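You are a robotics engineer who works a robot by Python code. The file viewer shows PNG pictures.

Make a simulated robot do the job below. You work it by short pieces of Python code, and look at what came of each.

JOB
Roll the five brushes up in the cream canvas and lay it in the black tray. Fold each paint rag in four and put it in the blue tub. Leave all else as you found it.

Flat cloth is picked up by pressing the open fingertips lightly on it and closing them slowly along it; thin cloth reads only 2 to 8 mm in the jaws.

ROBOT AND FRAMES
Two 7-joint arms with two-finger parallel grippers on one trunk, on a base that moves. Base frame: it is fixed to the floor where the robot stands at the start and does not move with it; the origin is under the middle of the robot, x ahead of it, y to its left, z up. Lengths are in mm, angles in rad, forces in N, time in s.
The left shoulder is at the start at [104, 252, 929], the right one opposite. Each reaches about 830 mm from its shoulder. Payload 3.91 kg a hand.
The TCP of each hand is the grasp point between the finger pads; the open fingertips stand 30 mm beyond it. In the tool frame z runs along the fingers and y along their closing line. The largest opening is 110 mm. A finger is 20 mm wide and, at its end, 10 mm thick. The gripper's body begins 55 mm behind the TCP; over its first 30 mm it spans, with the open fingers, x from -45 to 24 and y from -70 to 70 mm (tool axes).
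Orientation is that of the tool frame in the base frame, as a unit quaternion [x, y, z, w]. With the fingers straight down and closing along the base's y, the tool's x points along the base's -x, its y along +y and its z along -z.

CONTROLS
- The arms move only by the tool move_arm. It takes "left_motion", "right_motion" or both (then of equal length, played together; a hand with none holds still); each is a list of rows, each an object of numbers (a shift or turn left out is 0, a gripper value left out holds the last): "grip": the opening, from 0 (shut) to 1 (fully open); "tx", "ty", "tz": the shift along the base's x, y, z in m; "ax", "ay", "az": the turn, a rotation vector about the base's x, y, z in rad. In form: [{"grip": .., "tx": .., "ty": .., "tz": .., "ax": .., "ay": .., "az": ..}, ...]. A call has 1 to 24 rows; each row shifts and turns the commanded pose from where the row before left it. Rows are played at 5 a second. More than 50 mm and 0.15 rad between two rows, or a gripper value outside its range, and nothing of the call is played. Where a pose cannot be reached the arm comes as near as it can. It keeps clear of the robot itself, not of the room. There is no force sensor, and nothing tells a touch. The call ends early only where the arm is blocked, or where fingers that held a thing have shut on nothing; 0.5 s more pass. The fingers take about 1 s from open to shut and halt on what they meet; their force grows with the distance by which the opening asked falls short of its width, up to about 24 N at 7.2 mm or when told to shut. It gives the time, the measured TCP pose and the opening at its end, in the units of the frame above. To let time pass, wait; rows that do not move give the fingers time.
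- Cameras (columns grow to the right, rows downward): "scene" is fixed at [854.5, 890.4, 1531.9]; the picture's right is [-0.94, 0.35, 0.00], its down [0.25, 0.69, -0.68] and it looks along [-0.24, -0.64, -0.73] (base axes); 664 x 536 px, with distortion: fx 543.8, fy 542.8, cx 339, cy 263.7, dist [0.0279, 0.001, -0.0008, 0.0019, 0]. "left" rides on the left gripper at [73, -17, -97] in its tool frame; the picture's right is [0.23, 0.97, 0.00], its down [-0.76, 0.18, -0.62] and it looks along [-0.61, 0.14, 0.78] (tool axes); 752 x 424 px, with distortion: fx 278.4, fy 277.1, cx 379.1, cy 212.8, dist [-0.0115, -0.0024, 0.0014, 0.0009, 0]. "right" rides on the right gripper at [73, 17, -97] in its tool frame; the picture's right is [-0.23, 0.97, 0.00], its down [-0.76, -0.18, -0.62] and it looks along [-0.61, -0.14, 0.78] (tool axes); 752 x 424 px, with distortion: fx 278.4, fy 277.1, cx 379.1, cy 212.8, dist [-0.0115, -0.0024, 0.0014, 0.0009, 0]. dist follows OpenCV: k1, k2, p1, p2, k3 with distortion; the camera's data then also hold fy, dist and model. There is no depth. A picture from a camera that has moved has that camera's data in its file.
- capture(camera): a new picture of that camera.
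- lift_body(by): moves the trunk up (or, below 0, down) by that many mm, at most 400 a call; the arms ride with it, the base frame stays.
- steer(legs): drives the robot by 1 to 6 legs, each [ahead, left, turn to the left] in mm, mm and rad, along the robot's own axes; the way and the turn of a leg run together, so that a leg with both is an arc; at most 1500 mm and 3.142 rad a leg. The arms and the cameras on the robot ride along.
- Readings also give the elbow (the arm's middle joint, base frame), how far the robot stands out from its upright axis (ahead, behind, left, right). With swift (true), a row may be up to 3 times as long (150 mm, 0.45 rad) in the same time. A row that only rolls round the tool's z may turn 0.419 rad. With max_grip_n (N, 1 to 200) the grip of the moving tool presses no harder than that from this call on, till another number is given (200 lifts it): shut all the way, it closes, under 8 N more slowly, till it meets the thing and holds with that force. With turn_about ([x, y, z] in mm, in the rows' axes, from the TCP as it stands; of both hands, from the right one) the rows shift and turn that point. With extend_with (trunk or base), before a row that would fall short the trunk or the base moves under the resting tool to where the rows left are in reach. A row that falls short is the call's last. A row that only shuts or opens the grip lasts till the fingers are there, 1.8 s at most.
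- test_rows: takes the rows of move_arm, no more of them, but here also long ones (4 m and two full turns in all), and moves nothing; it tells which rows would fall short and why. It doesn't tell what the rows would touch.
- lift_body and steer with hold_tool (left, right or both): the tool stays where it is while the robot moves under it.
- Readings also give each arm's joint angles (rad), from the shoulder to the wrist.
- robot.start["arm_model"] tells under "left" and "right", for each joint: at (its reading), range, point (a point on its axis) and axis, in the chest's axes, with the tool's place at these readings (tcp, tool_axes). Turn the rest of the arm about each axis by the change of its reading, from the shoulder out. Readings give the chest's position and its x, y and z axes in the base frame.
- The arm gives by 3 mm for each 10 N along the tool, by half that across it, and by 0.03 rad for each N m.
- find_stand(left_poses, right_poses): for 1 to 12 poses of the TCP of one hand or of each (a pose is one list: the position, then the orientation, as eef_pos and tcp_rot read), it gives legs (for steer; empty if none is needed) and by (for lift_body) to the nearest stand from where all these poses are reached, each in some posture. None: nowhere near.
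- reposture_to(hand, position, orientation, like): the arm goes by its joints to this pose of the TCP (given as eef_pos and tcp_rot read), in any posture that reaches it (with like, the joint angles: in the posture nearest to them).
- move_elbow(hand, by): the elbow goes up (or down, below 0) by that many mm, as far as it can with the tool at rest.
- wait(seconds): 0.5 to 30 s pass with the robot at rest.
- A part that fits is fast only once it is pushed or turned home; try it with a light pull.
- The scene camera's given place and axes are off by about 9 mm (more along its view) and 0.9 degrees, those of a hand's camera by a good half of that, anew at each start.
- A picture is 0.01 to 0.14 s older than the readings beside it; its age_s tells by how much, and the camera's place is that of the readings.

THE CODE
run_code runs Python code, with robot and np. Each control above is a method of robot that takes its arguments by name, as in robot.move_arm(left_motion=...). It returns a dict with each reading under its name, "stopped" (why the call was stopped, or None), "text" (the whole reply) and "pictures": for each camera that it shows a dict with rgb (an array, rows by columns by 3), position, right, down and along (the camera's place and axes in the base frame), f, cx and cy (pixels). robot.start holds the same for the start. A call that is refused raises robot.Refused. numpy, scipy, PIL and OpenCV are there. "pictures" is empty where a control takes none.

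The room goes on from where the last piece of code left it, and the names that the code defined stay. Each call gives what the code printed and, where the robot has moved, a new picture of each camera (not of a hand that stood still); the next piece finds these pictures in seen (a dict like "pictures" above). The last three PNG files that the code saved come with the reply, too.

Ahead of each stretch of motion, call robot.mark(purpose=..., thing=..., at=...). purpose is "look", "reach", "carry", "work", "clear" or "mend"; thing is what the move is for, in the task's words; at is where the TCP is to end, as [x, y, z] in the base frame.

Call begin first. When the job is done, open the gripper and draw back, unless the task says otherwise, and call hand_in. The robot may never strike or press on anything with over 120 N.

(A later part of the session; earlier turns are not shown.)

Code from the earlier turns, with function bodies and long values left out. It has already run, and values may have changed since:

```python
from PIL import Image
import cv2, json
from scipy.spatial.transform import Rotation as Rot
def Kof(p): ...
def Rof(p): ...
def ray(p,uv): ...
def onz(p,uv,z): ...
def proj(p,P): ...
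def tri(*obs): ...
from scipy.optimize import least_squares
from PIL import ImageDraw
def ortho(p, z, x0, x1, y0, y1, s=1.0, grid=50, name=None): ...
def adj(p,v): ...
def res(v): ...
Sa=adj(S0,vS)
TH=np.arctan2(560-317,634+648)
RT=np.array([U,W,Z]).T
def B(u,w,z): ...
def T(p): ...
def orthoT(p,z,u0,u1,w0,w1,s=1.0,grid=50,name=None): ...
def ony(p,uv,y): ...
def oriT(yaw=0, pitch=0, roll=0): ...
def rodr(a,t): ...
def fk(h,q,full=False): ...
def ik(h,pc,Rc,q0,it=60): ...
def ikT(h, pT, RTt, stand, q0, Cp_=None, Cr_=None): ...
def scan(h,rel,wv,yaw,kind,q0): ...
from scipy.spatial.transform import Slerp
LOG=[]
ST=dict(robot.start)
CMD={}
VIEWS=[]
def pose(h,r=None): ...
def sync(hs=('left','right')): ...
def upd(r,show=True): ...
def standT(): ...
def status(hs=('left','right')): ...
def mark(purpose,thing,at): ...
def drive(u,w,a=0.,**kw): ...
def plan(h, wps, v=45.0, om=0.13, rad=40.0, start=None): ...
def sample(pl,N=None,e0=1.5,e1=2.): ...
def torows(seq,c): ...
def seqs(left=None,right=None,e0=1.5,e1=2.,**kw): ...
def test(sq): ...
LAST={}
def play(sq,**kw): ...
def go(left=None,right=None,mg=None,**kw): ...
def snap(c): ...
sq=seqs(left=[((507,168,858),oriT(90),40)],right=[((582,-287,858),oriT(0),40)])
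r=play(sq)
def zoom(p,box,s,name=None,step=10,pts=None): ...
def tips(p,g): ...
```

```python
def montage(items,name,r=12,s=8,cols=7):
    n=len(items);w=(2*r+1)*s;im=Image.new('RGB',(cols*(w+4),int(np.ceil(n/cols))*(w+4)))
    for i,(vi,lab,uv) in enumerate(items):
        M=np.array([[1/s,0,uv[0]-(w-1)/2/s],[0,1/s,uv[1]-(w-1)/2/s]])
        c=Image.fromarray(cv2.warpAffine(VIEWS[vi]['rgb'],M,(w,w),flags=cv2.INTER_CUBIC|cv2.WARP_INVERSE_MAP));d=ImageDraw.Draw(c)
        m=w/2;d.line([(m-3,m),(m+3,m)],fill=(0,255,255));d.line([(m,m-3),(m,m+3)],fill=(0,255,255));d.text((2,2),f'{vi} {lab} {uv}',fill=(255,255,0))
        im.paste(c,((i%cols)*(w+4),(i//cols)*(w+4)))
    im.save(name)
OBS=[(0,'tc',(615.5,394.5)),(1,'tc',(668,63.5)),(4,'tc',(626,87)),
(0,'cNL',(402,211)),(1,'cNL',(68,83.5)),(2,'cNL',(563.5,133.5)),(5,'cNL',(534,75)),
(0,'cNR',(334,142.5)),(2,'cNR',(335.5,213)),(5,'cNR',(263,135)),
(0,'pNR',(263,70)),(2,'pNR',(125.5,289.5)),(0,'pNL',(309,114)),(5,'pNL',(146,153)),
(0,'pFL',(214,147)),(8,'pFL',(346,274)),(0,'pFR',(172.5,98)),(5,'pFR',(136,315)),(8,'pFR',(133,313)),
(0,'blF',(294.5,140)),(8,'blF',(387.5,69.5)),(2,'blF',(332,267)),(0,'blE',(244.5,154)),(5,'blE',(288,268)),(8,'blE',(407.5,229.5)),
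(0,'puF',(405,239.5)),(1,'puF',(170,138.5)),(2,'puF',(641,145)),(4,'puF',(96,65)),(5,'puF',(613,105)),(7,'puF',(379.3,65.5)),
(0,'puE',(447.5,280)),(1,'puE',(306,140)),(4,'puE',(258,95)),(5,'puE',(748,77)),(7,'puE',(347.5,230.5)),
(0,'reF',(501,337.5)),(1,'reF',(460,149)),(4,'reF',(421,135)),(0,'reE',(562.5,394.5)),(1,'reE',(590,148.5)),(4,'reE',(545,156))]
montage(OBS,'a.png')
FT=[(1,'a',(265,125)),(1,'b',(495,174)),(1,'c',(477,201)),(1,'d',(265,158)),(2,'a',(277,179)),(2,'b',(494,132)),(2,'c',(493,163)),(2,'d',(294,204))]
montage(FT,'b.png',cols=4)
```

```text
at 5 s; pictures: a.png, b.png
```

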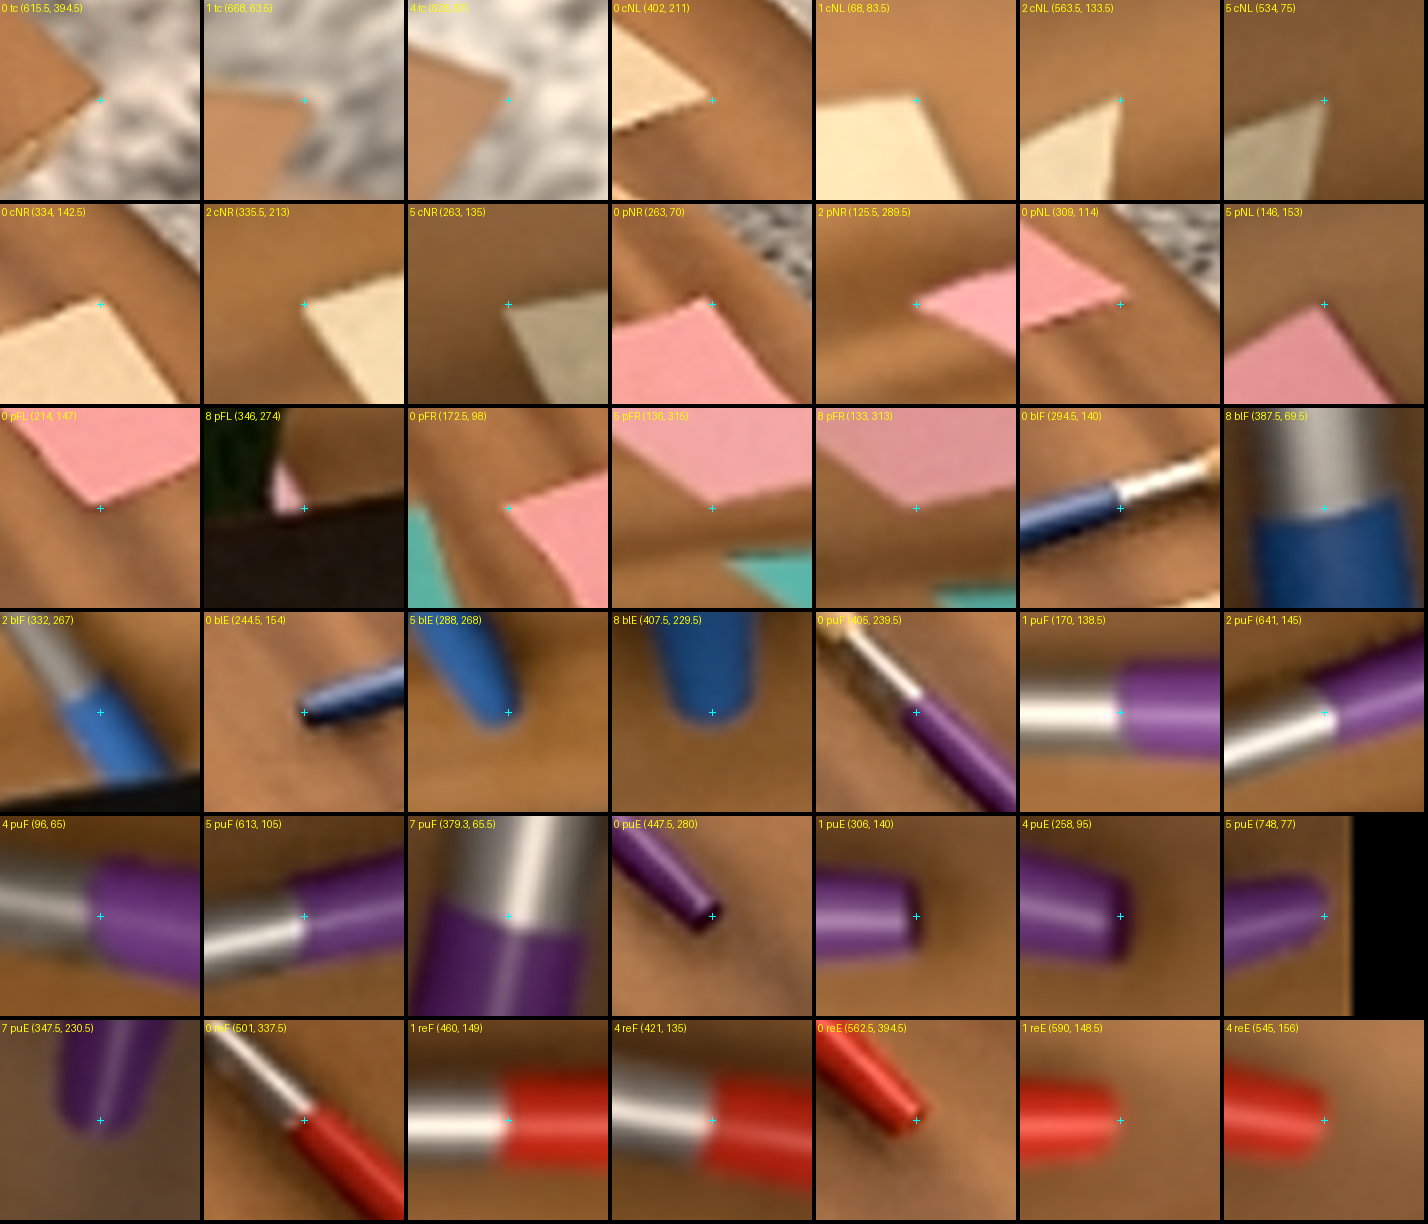

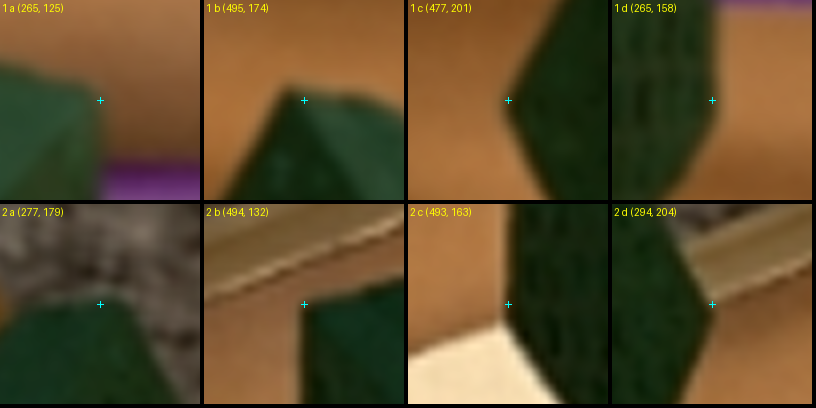

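```python
OBS=[(0,'tc',(615.8,393.3)),(1,'tc',(670,63.5)),(4,'tc',(626.5,85)),
(0,'cNL',(402.3,210.3)),(1,'cNL',(68.3,82.8)),(2,'cNL',(563.8,133)),(5,'cNL',(534.3,74.8)),
(0,'cNR',(334,141.6)),(2,'cNR',(335,213)),(5,'cNR',(262.3,135.6)),
(0,'pNR',(262.2,69)),(2,'pNR',(124.8,289.5)),(0,'pNL',(310.5,112.4)),(5,'pNL',(145.3,153)),
(0,'pFL',(213.2,146.7)),(0,'pFR',(172,98)),(5,'pFR',(136,314.7)),(8,'pFR',(132,313.2)),
(0,'blF',(294.3,138.7)),(8,'blF',(387.6,69.5)),(2,'blF',(330,265.2)),(0,'blE',(244.7,153.7)),(5,'blE',(287.3,269)),(8,'blE',(407.7,229.5)),
(0,'puF',(404.8,238.7)),(1,'puF',(171,138.3)),(2,'puF',(640.7,144.7)),(4,'puF',(95.7,65.2)),(5,'puF',(612.3,105.2)),(7,'puF',(379.3,65.5)),
(0,'puE',(446.7,280)),(1,'puE',(305.7,140)),(4,'puE',(258,95.5)),(5,'puE',(747.5,75.5)),(7,'puE',(347,230.5)),
(0,'reF',(501,337.3)),(1,'reF',(459.2,148.8)),(4,'reF',(420,135.2)),(0,'reE',(562,394.7)),(1,'reE',(589.5,148.5)),(4,'reE',(544.5,156))]
# fingertip inner corners: (view, opening, x, side, uv)
FTS=[(1,110,10,-1,(264.7,123.8)),(1,110,10,1,(492.8,172.2)),(1,110,-10,1,(476.2,202)),(1,110,-10,-1,(265.8,160)),
(2,110,10,-1,(279.5,178)),(2,110,10,1,(493.5,132)),(2,110,-10,1,(492.2,165)),(2,110,-10,-1,(294.3,205)),
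(8,41.6,10,-1,(341,164.5)),(8,41.6,10,1,(423.5,146.7)),(8,41.6,-10,-1,(351.5,196)),
(7,41.6,10,-1,(340,140)),(7,41.6,10,1,(428.5,158.5)),(7,41.6,-10,1,(416.7,190.5))]
def adjT(p,v):
    R=RT@p['tool'][1];return adj(p,np.r_[R@v[:3],R@v[3:6]])
names=sorted({o[1] for o in OBS});hv=sorted({o[0] for o in OBS if VIEWS[o[0]]['cam']!='scene'})
hh={n:(0 if n=='tc' else 1.5 if n[0] in'c' or n[:2] in('pN','pF') else 6.) for n in names}
def res(v,pr=False):
    vs,vl,vr=v[:6],v[6:12],v[12:18];zt=v[18];gl,gr=v[19:21];pv=v[21:21+6*len(hv)].reshape(-1,6);X=v[21+6*len(hv):].reshape(-1,2)
    base={i:adjT(VIEWS[i],vl if VIEWS[i]['cam']=='left' else vr) for i in hv}
    cams={i:adj(base[i],pv[k]) for k,i in enumerate(hv)};cams[0]=adj(VIEWS[0],vs);r=[]
    for i,n,uv in OBS:
        e=proj(cams[i],B(*X[names.index(n)],zt+hh[n]))[0]-uv;r+=list(e/.5)
    for i,g,x,sd,uv in FTS:
        pt,R=VIEWS[i]['tool'];gg=g+(gl if VIEWS[i]['cam']=='left' else gr)
        e=proj(base[i],RT@(pt+R@np.array([x,sd*gg/2,30])))[0]-uv;r+=list(e/.7)
        if pr: print(i,e.round(1))
    r+=list(vs[:3]/6)+list(vs[3:]/.01)+list(vl[:3]/3.5)+list(vl[3:]/.006)+list(vr[:3]/3.5)+list(vr[3:]/.006)+[gl/1.5,gr/1.5]
    r+=list((pv[:,:3]/1.8).ravel())+list((pv[:,3:]/.004).ravel())
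    return np.array(r)
v0=np.zeros(21+6*len(hv)+2*len(names));v0[18]=780
for k,n in enumerate(names):
    uv=[o[2] for o in OBS if o[0]==0 and o[1]==n][0];v0[21+6*len(hv)+2*k:][:2]=T(onz(Sa,uv,780))[:2]
sol=least_squares(res,v0,x_scale='jac');v=sol.x;res(v,True)
print(sol.cost,len(sol.fun));print(v[:6],v[6:12],v[12:18],v[18:21]);print(dict(zip(hv,v[21:21+6*len(hv)].reshape(-1,6).round(3).tolist())))
print(dict(zip(names,v[21+6*len(hv):].reshape(-1,2).round(1).tolist())))
print(np.sqrt(np.diag(np.linalg.inv(sol.jac.T@sol.jac)))[:21])
CAL={'scene':v[:6].copy(),'left':v[6:12].copy(),'right':v[12:18].copy()};ZT=v[18]
def cal(p): return adj(p,CAL['scene']) if p['cam']=='scene' else adjT(p,CAL[p['cam']])
def at(p,uv,h=0): return T(onz(cal(p),uv,ZT+h)).round(1)
print(at(VIEWS[8],(387.6,69.5),6),at(VIEWS[8],(407.7,229.5),6),at(VIEWS[7],(379.3,65.5),6),at(VIEWS[7],(347,230.5),6))
print(at(VIEWS[8],(378.5,70.5),6),at(VIEWS[8],(397,68),6))
```

```text
1 [ 1.1 -0.4]
1 [ 0.7 -0.5]
1 [0.2 0.3]
1 [0.6 1.8]
2 [-0.  -0.6]
2 [-0.3 -0.7]
2 [0.3 1.7]
2 [0.3 1.2]
8 [-0.4 -0.2]
8 [-0.1 -0.3]
8 [ 0.1 -1.1]
7 [-1.6 -1. ]
7 [-0.3 -0.5]
7 [-0.9  0.4]
63.53835031901157 166
[-3.966 -3.357 -3.909  0.001 -0.013  0.001] [-7.333 -0.359  2.946 -0.008  0.006 -0.001] [ 0.613 -4.63  -2.323 -0.013  0.006 -0.001] [777.437   2.83    1.767]
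{1: [0.166, 1.484, 0.415, -0.003, 0.004, -0.002], 2: [0.339, 0.763, 0.599, 0.002, 0.001, -0.001], 4: [-0.177, -0.607, -0.95, 0.006, 0.003, -0.001], 5: [0.518, -0.688, 0.362, 0.003, 0.002, 0.003], 7: [-1.321, 0.021, 0.573, 0.0, 0.001, -0.001], 8: [0.832, -0.671, -0.647, -0.001, -0.0, 0.0]}
{'blE': [665.8, -285.2], 'blF': [542.7, -276.0], 'cNL': [468.3, 56.9], 'cNR': [463.6, -222.5], 'pFL': [714.6, -354.7], 'pFR': [722.9, -615.0], 'pNL': [451.1, -360.6], 'pNR': [458.9, -625.9], 'puE': [511.6, 256.9], 'puF': [513.7, 131.9], 'reE': [508.8, 528.0], 'reF': [515.0, 402.2], 'tc': [433.8, 564.0]}
[4.131 3.088 4.172 0.003 0.004 0.003 0.71  0.559 0.807 0.003 0.005 0.003 0.67  0.521 0.901 0.003 0.004 0.003 1.316 0.537 0.562]
[ 542.1 -274.9  783.4] [ 665.8 -284.2  783.4] [515.3 131.4 783.4] [512.8 255.8 783.4]
[ 541.4 -280.1  783.4] [ 542.6 -269.5  783.4]
at 5 s; pictures: none, as the robot has not moved
```

```python
print(at(VIEWS[0],(294.3,138.7),6),at(VIEWS[0],(244.7,153.7),6))
for yaw in (90,-90):
    print(yaw,test(seqs(left=[((540,100,880),oriT(yaw/2+45)),((564,-85,850),oriT(yaw)),((564,-85,812),)])))
print(test(seqs(right=[((560,-200,870),oriT(-45)),((540,-85,850),oriT(-90)),((540,-85,812),)])))
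mark('reach','blue and purple brushes',(577,-277.5,810))
go(left=[((514.6,166,828),oriT(91),32),((514.6,166,810),None,32,15)],right=[((577,-277.6,828),oriT(-4),32),((577,-277.6,810),None,32,15)],v=30)
status()
def grip(left=None,right=None,mg=None,n=1):
    sq={}
    for h,g in (('left',left),('right',right)):
        if g is not None: sq[h]=[[CMD[h][0],CMD[h][1],CMD[h][2]+(g-CMD[h][2])*(i+1)/n] for i in range(n)]
    return play(sq,**({'max_grip_n':mg} if mg else {}))
grip(0,0,mg=10);status()
```

```text
[ 541.  -277.4  783.4] [ 665.2 -284.9  783.4]
90 every row is in reach
-90 every row is in reach
every row is in reach
left at [515.  166.2 810. ] err [0.4 0.2 0. ] rot err [0.006 0.002 0.003] w 32.6 q [ 2.55  0.94 -1.66  2.24  1.8  -1.59  2.9 ] elb [406. 454. 990.]
right at [ 577.3 -277.6  810.7] err [0.3 0.  0.7] rot err [ 0.003 -0.004  0.005] w 31.6 q [ 2.32  0.89 -1.42  2.02 -1.45  1.73 -1.94] elb [ 423. -540.  947.]
t 5.8 stand [ 85.003 -45.018  -0.   ] chest [176.4 -47.9 941.5]
left at [515.  166.3 810. ] err [0.4 0.3 0. ] rot err [0.004 0.001 0.003] w 0.0 q [ 2.55  0.94 -1.66  2.24  1.8  -1.59  2.9 ] elb [406. 454. 990.]
right at [ 577.3 -277.6  810.8] err [0.3 0.  0.8] rot err [ 0.004 -0.002 -0.001] w 11.3 q [ 2.32  0.89 -1.42  2.02 -1.45  1.73 -1.93] elb [ 423. -540.  947.]
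t 7.6 stand [ 85.003 -45.018  -0.   ] chest [176.3 -47.8 941.5]
at 8 s; pictures: scene, right, left
```

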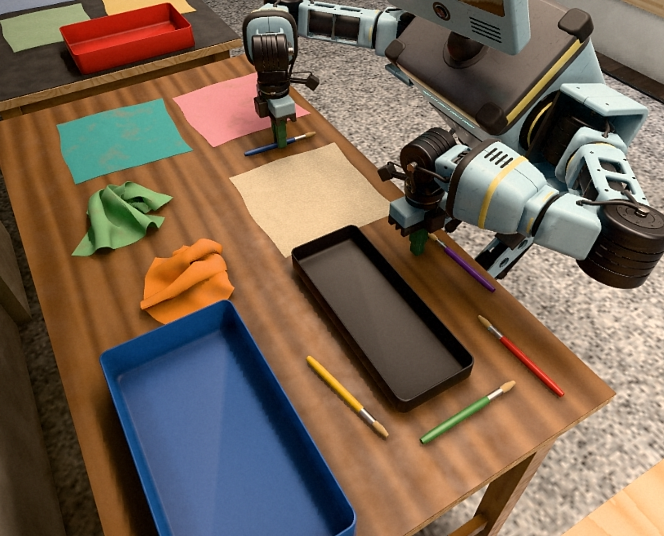

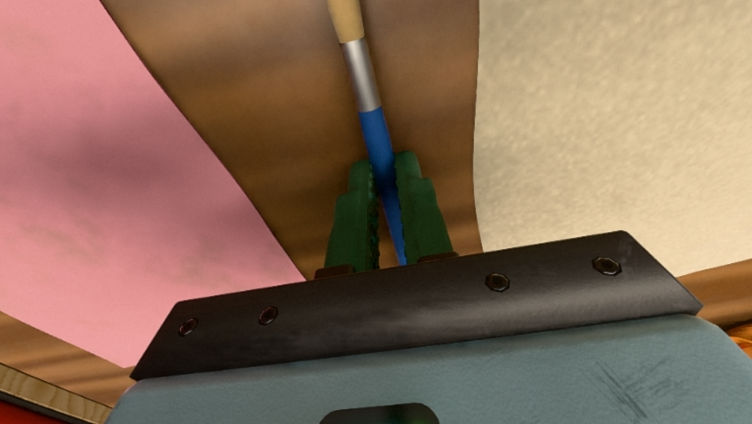

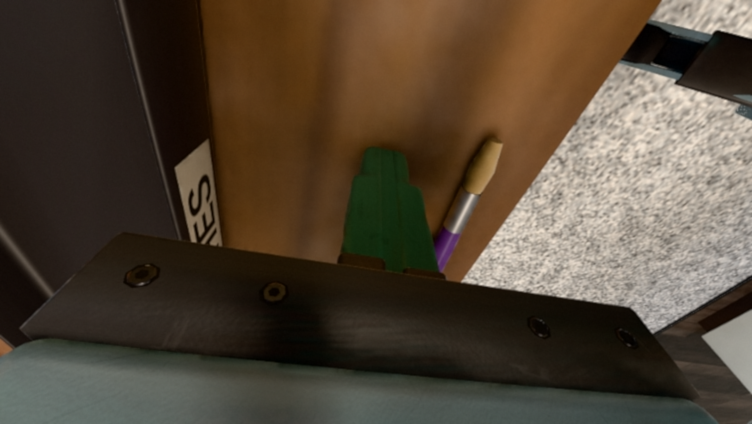

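```python
for c in ('scene','left','right'): snap(c)
print(LOG[-1]['text'])
zoom(LAST['left'],(320,110,540,300),5,'a.png')
zoom(LAST['right'],(300,0,480,280),4,'b.png')
zoom(LAST['scene'],(380,200,520,310),8,'c.png')
```

```text
time_s: 7.6
left_eef_pos: [475.0, 259.3, 810.0]
left_tcp_rot: [0.777, -0.63, -0.002, -0.001]
left_gripper_width: 0.0
left_joint angles: [2.553, 0.937, -1.656, 2.243, 1.799, -1.587, 2.896]
left_elbow: [314.2, 522.1, 990.0]
right_eef_pos: [618.9, -165.2, 810.8]
right_tcp_rot: [-0.058, 0.998, 0.002, 0.001]
right_gripper_width: 11.3
right_joint angles: [2.323, 0.888, -1.417, 2.016, -1.45, 1.73, -1.932]
right_elbow: [515.9, -452.1, 946.9]
left joints allow a turn about the tool's z of: [5.934, -0.175]
right joints allow a turn about the tool's z of: [4.887, -1.047]
trunk travel left (down, up): [-189.0, 325.0]
robot x, y, heading: [91.9, -28.4, 0.187]
stands out: [540.0, 320.0, 570.0, 560.0]
chest position: [182.1, -14.1, 941.5]
chest axes: [[0.7572, 0.1411, -0.6377], [-0.1832, 0.9831, 0.0], [0.6269, 0.1169, 0.7703]]
at 8 s; pictures: a.png, b.png, c.png
```

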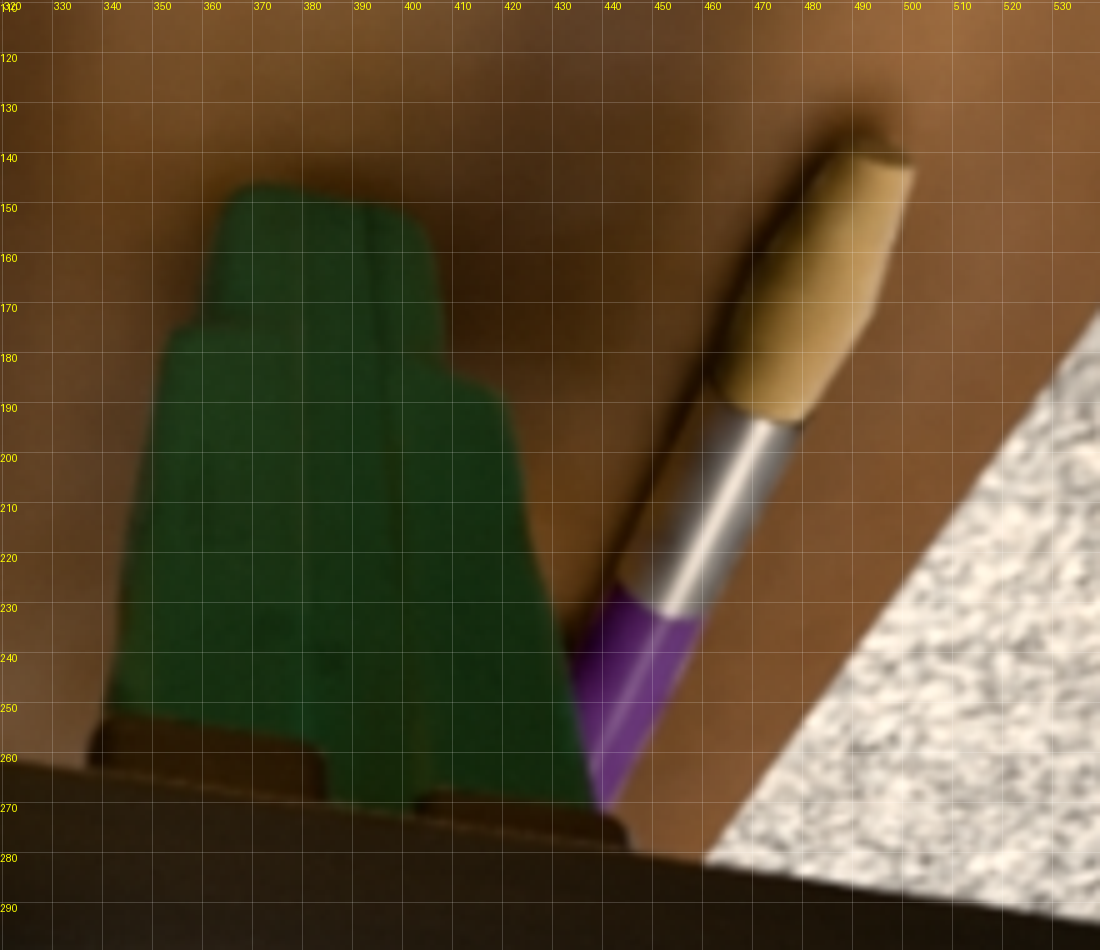

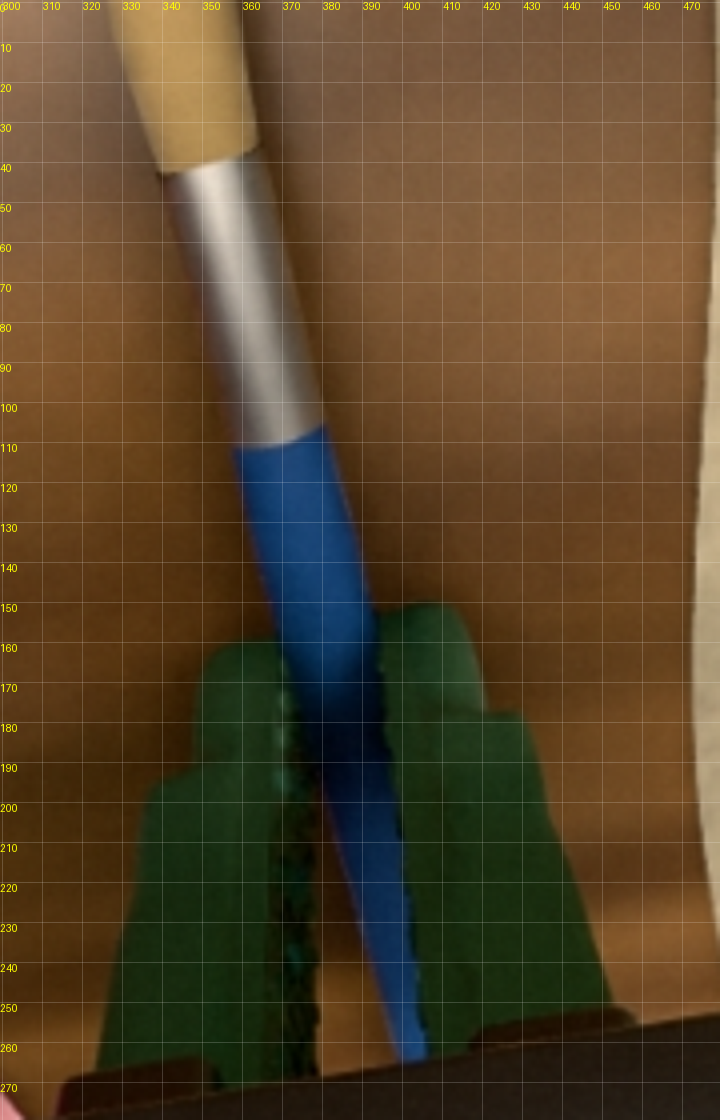

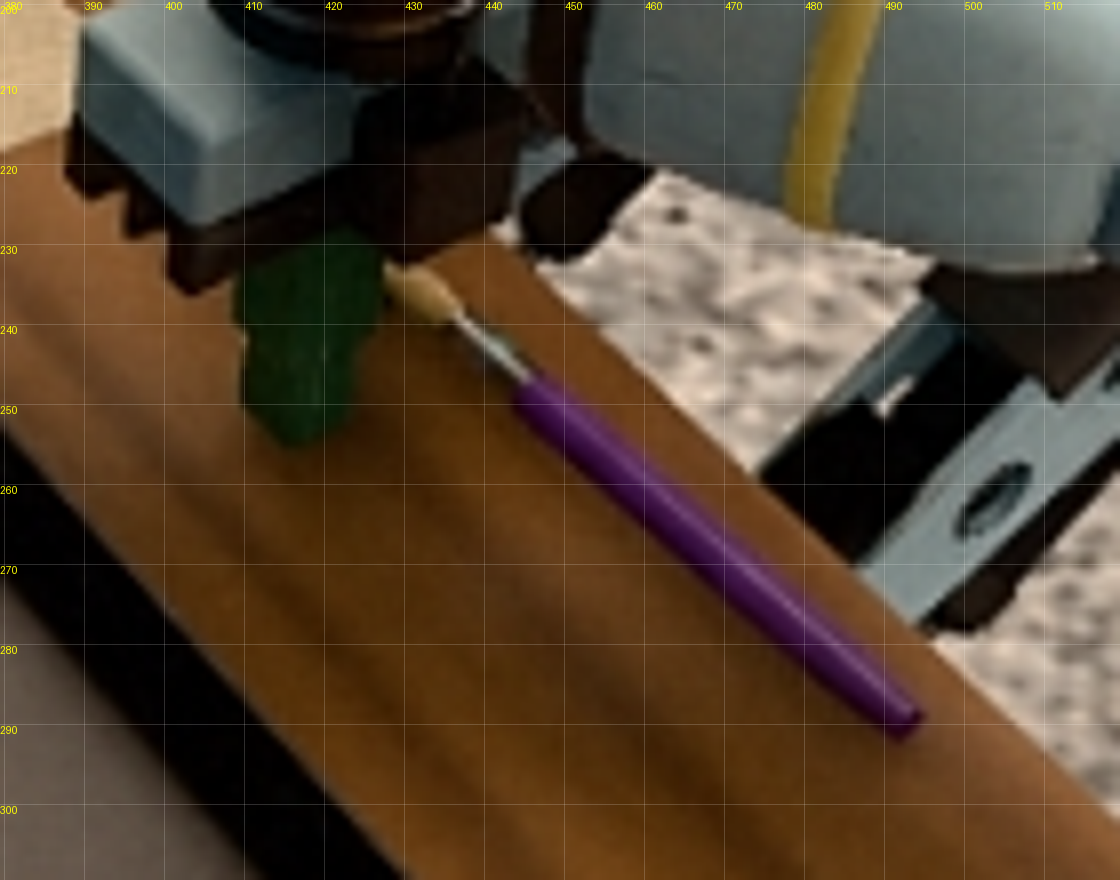

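```python
def triT(*obs):
    X,e=tri(*[(cal(p),uv) for p,uv in obs]);return T(X).round(1),e
L,Rr,S=LAST['left'],LAST['right'],LAST['scene']
print(triT((L,(451.5,230)),(S,(444.8,248.3))))
print(at(L,(451.5,230),6),at(L,(470,190),6),at(L,(496,142),6),at(S,(444.8,248.3),6),at(S,(493.3,290.3),6))
print('blue',at(Rr,(369.3,108.5),6),at(Rr,(351.7,39.3),6),at(Rr,(357.7,111.5),6),at(Rr,(381,105.5),6))
print('blue before',at(VIEWS[8],(387.6,69.5),6),at(VIEWS[8],(380,12.5),6))
print(triT((Rr,(369.3,108.5)),(VIEWS[8],(387.6,69.5))))
# photometric plane height between two views of one hand
def planez(p1,p2,box,zs=np.arange(765,792,.5),mask=None):
    out=[]
    for z in zs:
        a=np.array(orthoT(cal(p1),z,*box,1.5,0)).astype(np.float32);b=np.array(orthoT(cal(p2),z,*box,1.5,0)).astype(np.float32)
        f=lambda x:cv2.GaussianBlur(np.log(x.mean(2)+10),(0,0),1.5)-cv2.GaussianBlur(np.log(x.mean(2)+10),(0,0),8)
        out.append(np.corrcoef(f(a).ravel(),f(b).ravel())[0,1])
    i=int(np.argmax(out));return zs[i],round(out[i],3)
print('right',planez(VIEWS[8],Rr,(530,640,-245,-200)),planez(VIEWS[8],Rr,(540,640,-400,-340)),planez(VIEWS[8],Rr,(690,740,-620,-480)))
a=orthoT(cal(VIEWS[7]),ZT,400,620,60,330,2.5,20);b=orthoT(cal(L),ZT,400,620,60,330,2.5,20)
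def side(ims,name):
    im=Image.new('RGB',(sum(i.width for i in ims),max(i.height for i in ims)));x=0
    for i in ims: im.paste(i,(x,0));x+=i.width
    im.save(name)
side([a,b],'a.png')
```

```text
(array([465.8, 193.5, 785.2]), [0.4, 0.4])
[464.3 195.2 783.4] [466.3 166.7 783.4] [466.5 139.1 783.4] [465.1 192.5 783.4] [457.4 318.9 783.4]
blue [ 542.  -274.5  783.4] [ 514.6 -272.6  783.4] [ 541.7 -279.9  783.4] [ 542.3 -269.1  783.4]
blue before [ 542.1 -274.9  783.4] [ 514.9 -273.1  783.4]
(array([ 542.6, -274.9,  781.1]), [0.1, 0.1])
right (np.float64(765.0), np.float64(0.824)) (np.float64(775.0), np.float64(0.777)) (np.float64(778.5), np.float64(0.055))
at 8 s; pictures: a.png
```

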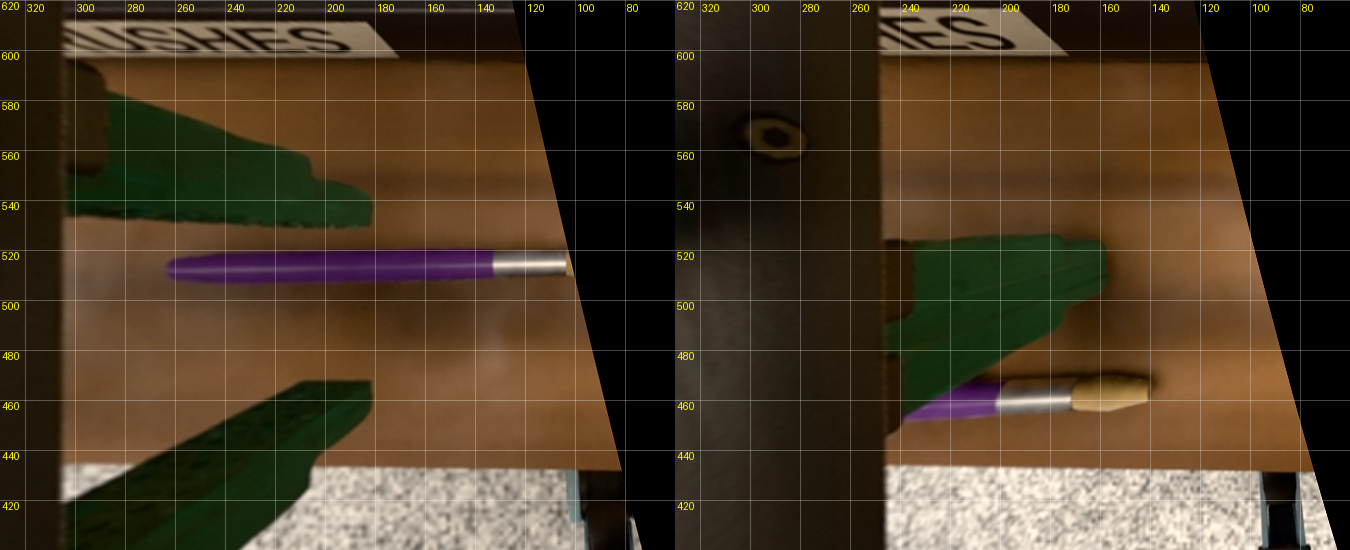

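```python
mark('carry','blue brush',(540,-86,812))
go(right=[((577,-275,845),oriT(-8)),((540,-90,845),oriT(-86)),((540,-86,822),oriT(-90)),((540,-86,812),None,None,10)],rad=30)
status(['right'])
```

```text
right at [539.1 -85.4 812.2] err [-0.9  0.6  0.2] rot err [-0.    -0.003  0.002] w 11.3 q [ 2.46  0.37 -1.56  1.93 -1.37  1.58 -0.01] elb [ 506. -392.  992.]
t 11.0 stand [ 85.003 -45.018  -0.   ] chest [176.4 -47.8 941.2]
at 11 s; pictures: scene, right
```

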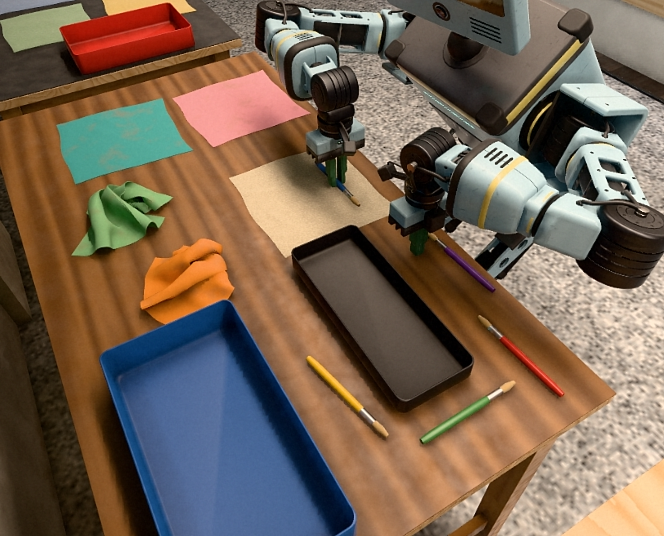

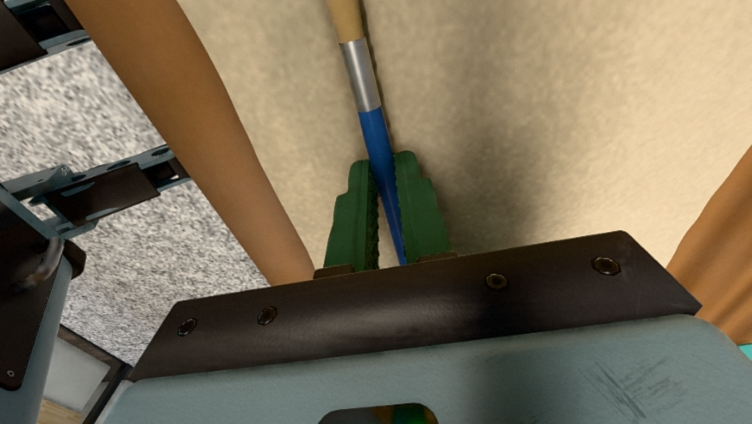

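```python
mark('clear','blue brush',(540,-330,875))
CMD['right'][2]=11.3
grip(right=22,n=2)
go(right=[((540,-86,865),None,30),((540,-330,875),None,40)],rad=30)
sq=seqs(left=[((512,172,840),oriT(91),20),((462.5,229,840),oriT(93),32),((462.5,229,816),None,32),((462.5,229,805),None,32,8)],v=35,rad=20)
print(test(sq))
mark('mend','purple brush',(462.5,229,805))
play(sq);status()
```

```text
every row is in reach
left at [462.4 230.  807.9] err [-0.1  1.   2.9] rot err [-0.003  0.003  0.001] w 31.6 q [ 2.58  1.23 -1.66  2.43  1.81 -1.63  2.83] elb [327. 507. 973.]
right at [ 539.9 -329.9  875.5] err [-0.1  0.1  0.5] rot err [-0.001  0.002  0.002] w 38.1 q [ 2.53  1.05 -1.45  2.08 -1.28  1.81 -0.51] elb [ 373. -575.  984.]
t 15.9 stand [ 85.003 -45.018  -0.   ] chest [175.7 -48.  943.6]
at 16 s; pictures: scene, right, left
```

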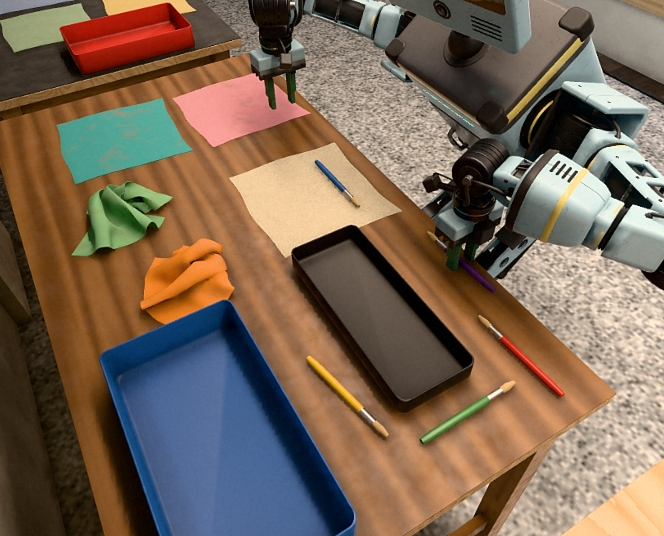

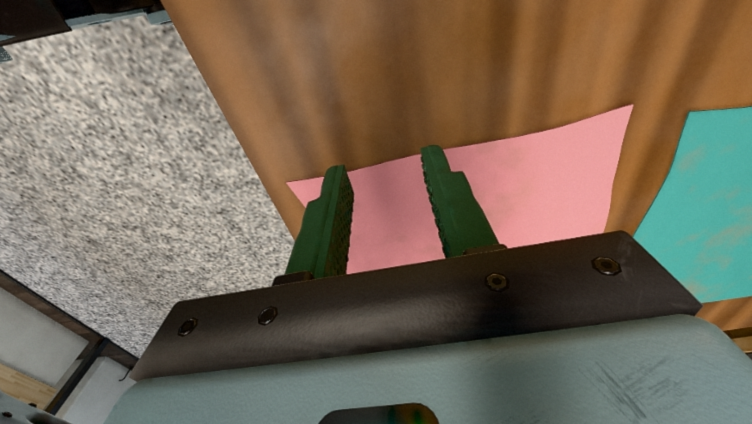

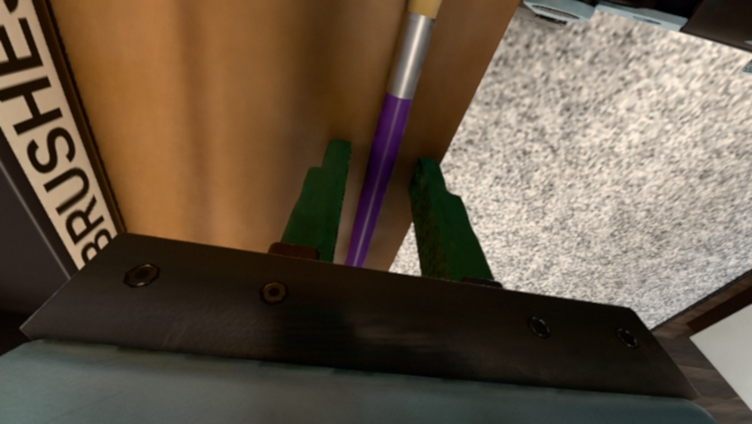

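```python
snap('left');snap('scene')
mark('mend','purple brush',(462.5,229,807.5))
CMD['left'][2]=32
play({'left':[[np.array([462.5,229,807.5]),CMD['left'][1],24],[np.array([462.5,229,807.5]),CMD['left'][1],18]]})
grip(left=0,mg=7);status(['left'])
```

```text
left at [462.6 229.4 807.8] err [0.1 0.4 0.3] rot err [-0.003  0.     0.001] w 11.5 q [ 2.58  1.22 -1.66  2.43  1.81 -1.63  2.84] elb [328. 507. 973.]
t 18.0 stand [ 85.003 -45.018  -0.   ] chest [176.  -47.7 943.5]
at 18 s; pictures: scene, left
```

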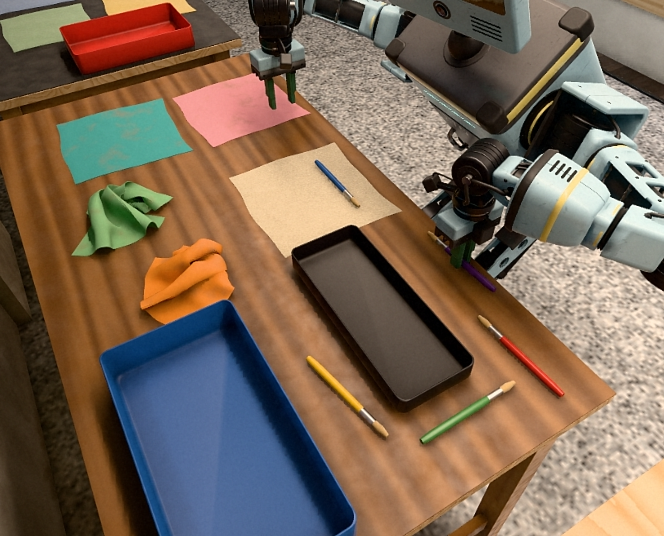

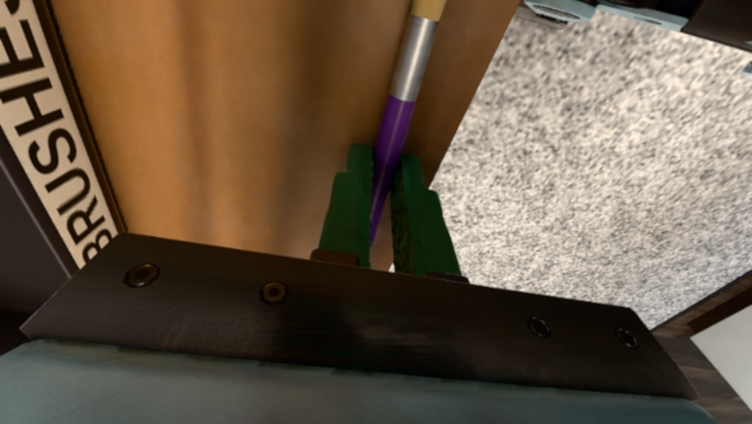

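```python
sq=seqs(left=[((464,225,845),oriT(92)),((565,-80,845),oriT(90)),((565,-86,822),oriT(90))],rad=30)
print(test(sq))
mark('carry','purple brush',(565,-86,810))
play(sq);status(['left'])
p=snap('left');s=snap('scene')
a=orthoT(cal(p),ZT+8,450,650,-220,60,3,20);b=orthoT(cal(VIEWS[-3]),ZT+8,450,650,-220,60,3,20);side([a,b],'a.png')
```

```text
every row is in reach
left at [565.5 -86.3 821.8] err [ 0.5 -0.3 -0.2] rot err [0.    0.003 0.002] w 11.5 q [ 2.73  0.1  -1.85  1.64  2.04 -1.33  2.99] elb [ 494.  207. 1072.]
t 20.4 stand [ 85.003 -45.018  -0.   ] chest [176.6 -47.9 941.6]
at 20 s; pictures: scene, left, a.png
```

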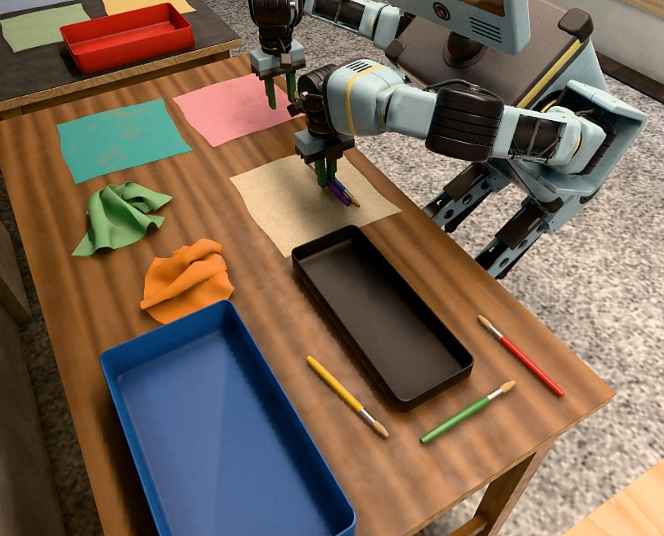

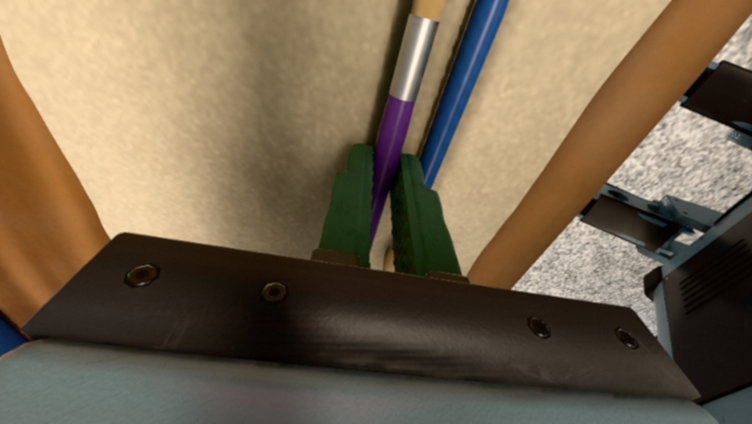

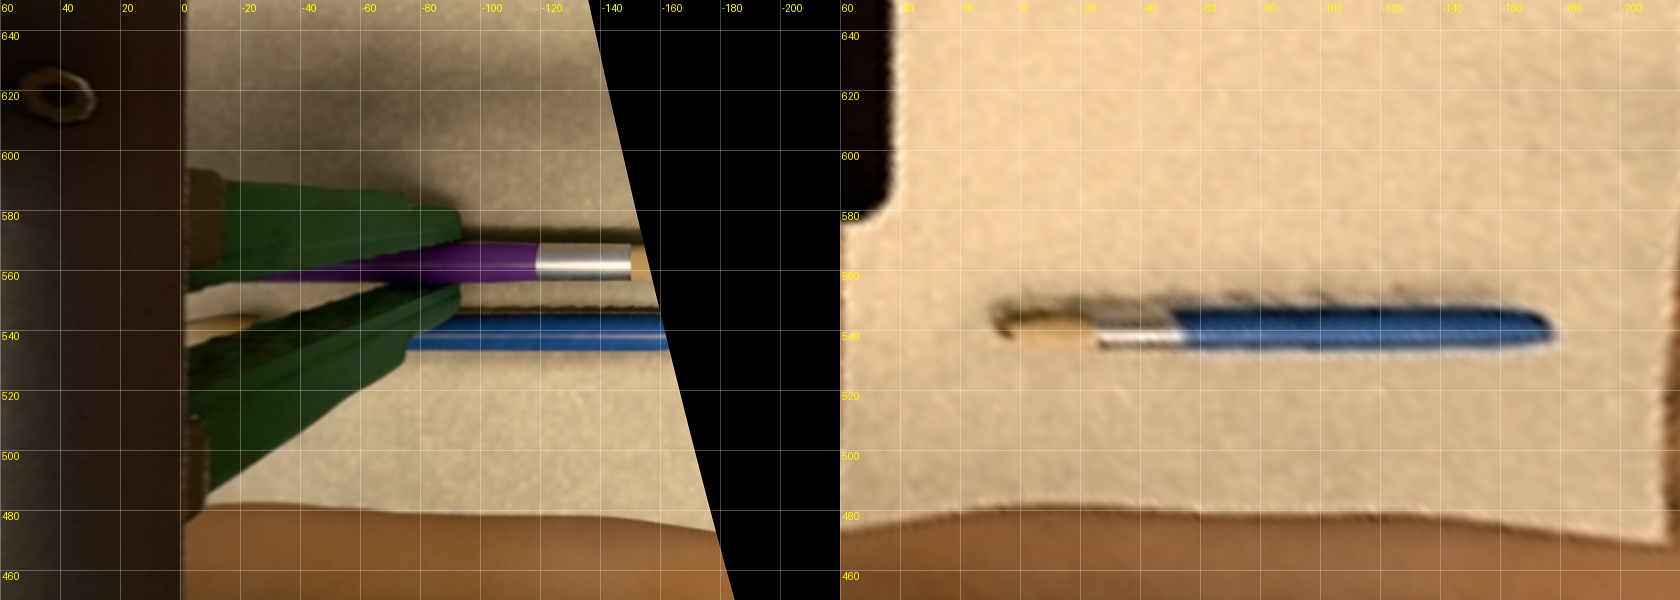

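```python
go(left=[((564,-86,811),None,None,8)]);status(['left'])
mark('clear','purple brush',(564,-86,850))
CMD['left'][2]=11.5
grip(left=16,n=1)
sq=seqs(left=[((564,-86,826),None,16,15),((560,-80,870),None,20),((512,437,870),oriT(93),32),((512,437,835),None,32)],rad=30)
print(test(sq))
mark('reach','red brush',(512,437,835))
play(sq);status(['left'])
p=snap('left');s=snap('scene')
a=orthoT(cal(p),ZT+6,420,680,330,580,3,20);b=orthoT(cal(s),ZT+8,450,650,-220,60,3,20);side([a,b],'a.png')
```

```text
left at [564.2 -85.4 810.8] err [ 0.2  0.6 -0.2] rot err [ 0.002  0.004 -0.   ] w 11.5 q [ 2.72  0.1  -1.87  1.66  2.02 -1.31  3.  ] elb [ 497.  208. 1067.]
t 21.5 stand [ 85.003 -45.018  -0.   ] chest [176.6 -47.9 941.6]
every row is in reach
left at [511.9 437.8 835.2] err [-0.1  0.8  0.2] rot err [0.    0.003 0.001] w 32.6 q [ 2.59  1.54 -1.61  1.96  1.7  -1.84  2.06] elb [232. 536. 941.]
t 25.4 stand [ 85.003 -45.018  -0.   ] chest [176.5 -48.  942. ]
at 25 s; pictures: scene, left, a.png
```

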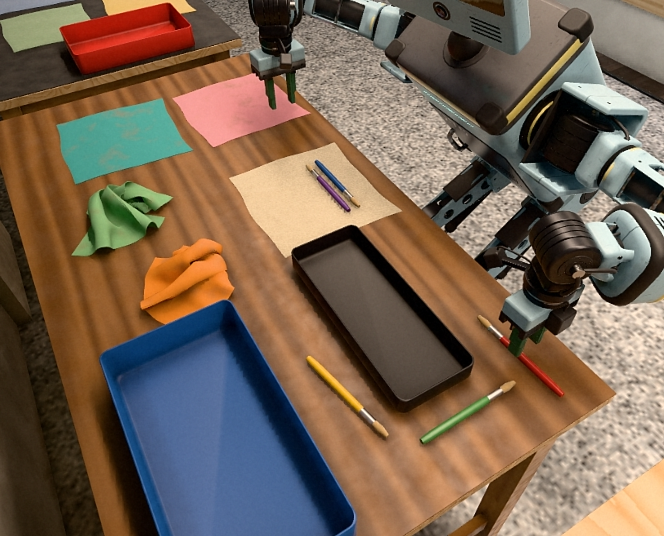

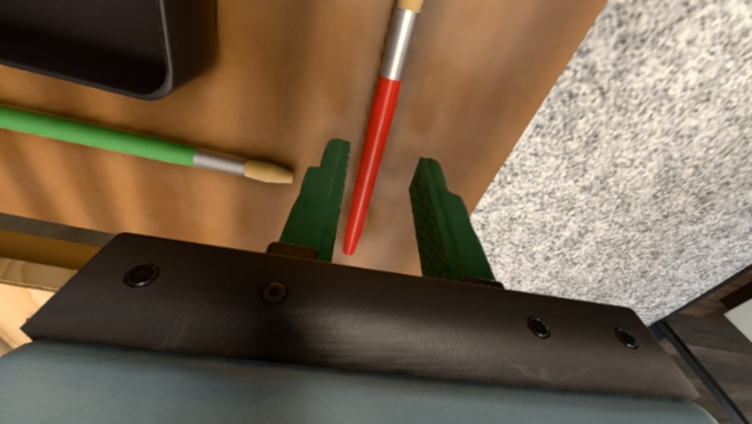

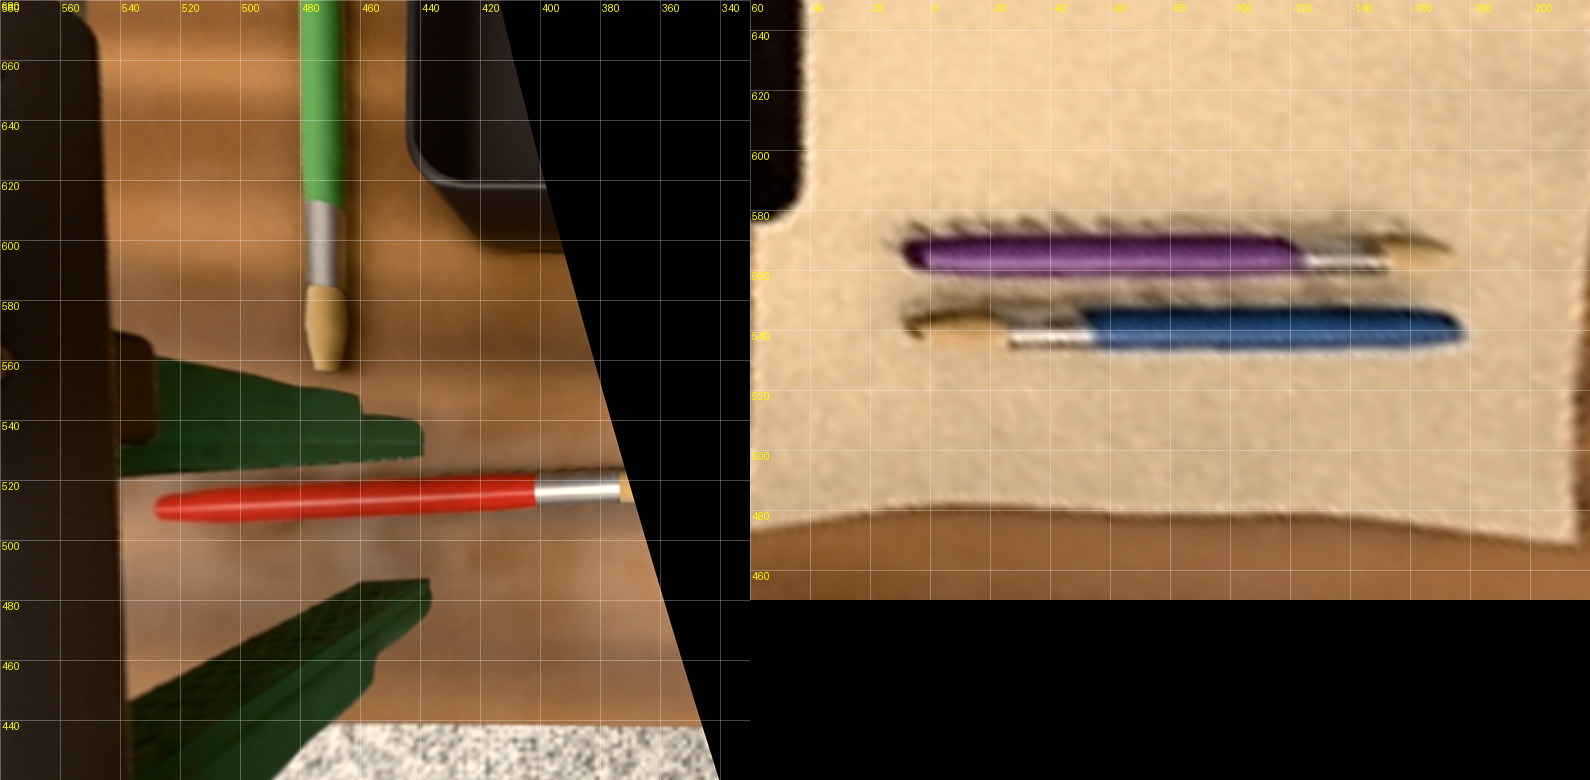

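```python
def pickbrush(h,u,w,yaw,name,z=808.):
    mark('reach',name,(u,w,z))
    go(**{h:[((u,w,z+10),oriT(yaw),26),((u,w,z),None,20,8)]},v=25,rad=10)
    status([h]);grip(**{h:0},mg=7);status([h])
    g=ST[h+'_gripper_width'];assert 9<g<14,g
pickbrush('left',514.8,437,92.7,'red brush')
sq=seqs(left=[((515,432,850),oriT(92)),((552,-78,850),oriT(90)),((552,-86,826),oriT(90))],rad=30)
print(test(sq))
mark('carry','red brush',(552,-86,822))
play(sq);status(['left'])
p=snap('left')
orthoT(cal(p),ZT+8,490,610,-200,20,6,10,'a.png')
```

```text
left at [514.7 437.5 808.1] err [-0.1  0.5  0.1] rot err [-0.002 -0.001  0.004] w 20.9 q [ 2.54  1.56 -1.64  1.97  1.66 -1.76  2.05] elb [228. 536. 937.]
t 26.5 stand [ 85.003 -45.018  -0.   ] chest [176.5 -47.9 942. ]
left at [514.7 437.5 808.1] err [-0.1  0.5  0.1] rot err [-0.002 -0.001  0.004] w 11.5 q [ 2.54  1.56 -1.64  1.97  1.66 -1.76  2.05] elb [228. 536. 937.]
t 27.5 stand [ 85.003 -45.018  -0.   ] chest [176.4 -48.  942. ]
every row is in reach
left at [552.7 -85.9 826.3] err [0.7 0.1 0.3] rot err [0.    0.003 0.001] w 11.5 q [ 2.78  0.1  -1.88  1.69  2.08 -1.29  3.01] elb [ 487.  208. 1087.]
t 31.0 stand [ 85.003 -45.018  -0.   ] chest [176.3 -48.  942.3]
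at 31 s; pictures: scene, left, a.png
```

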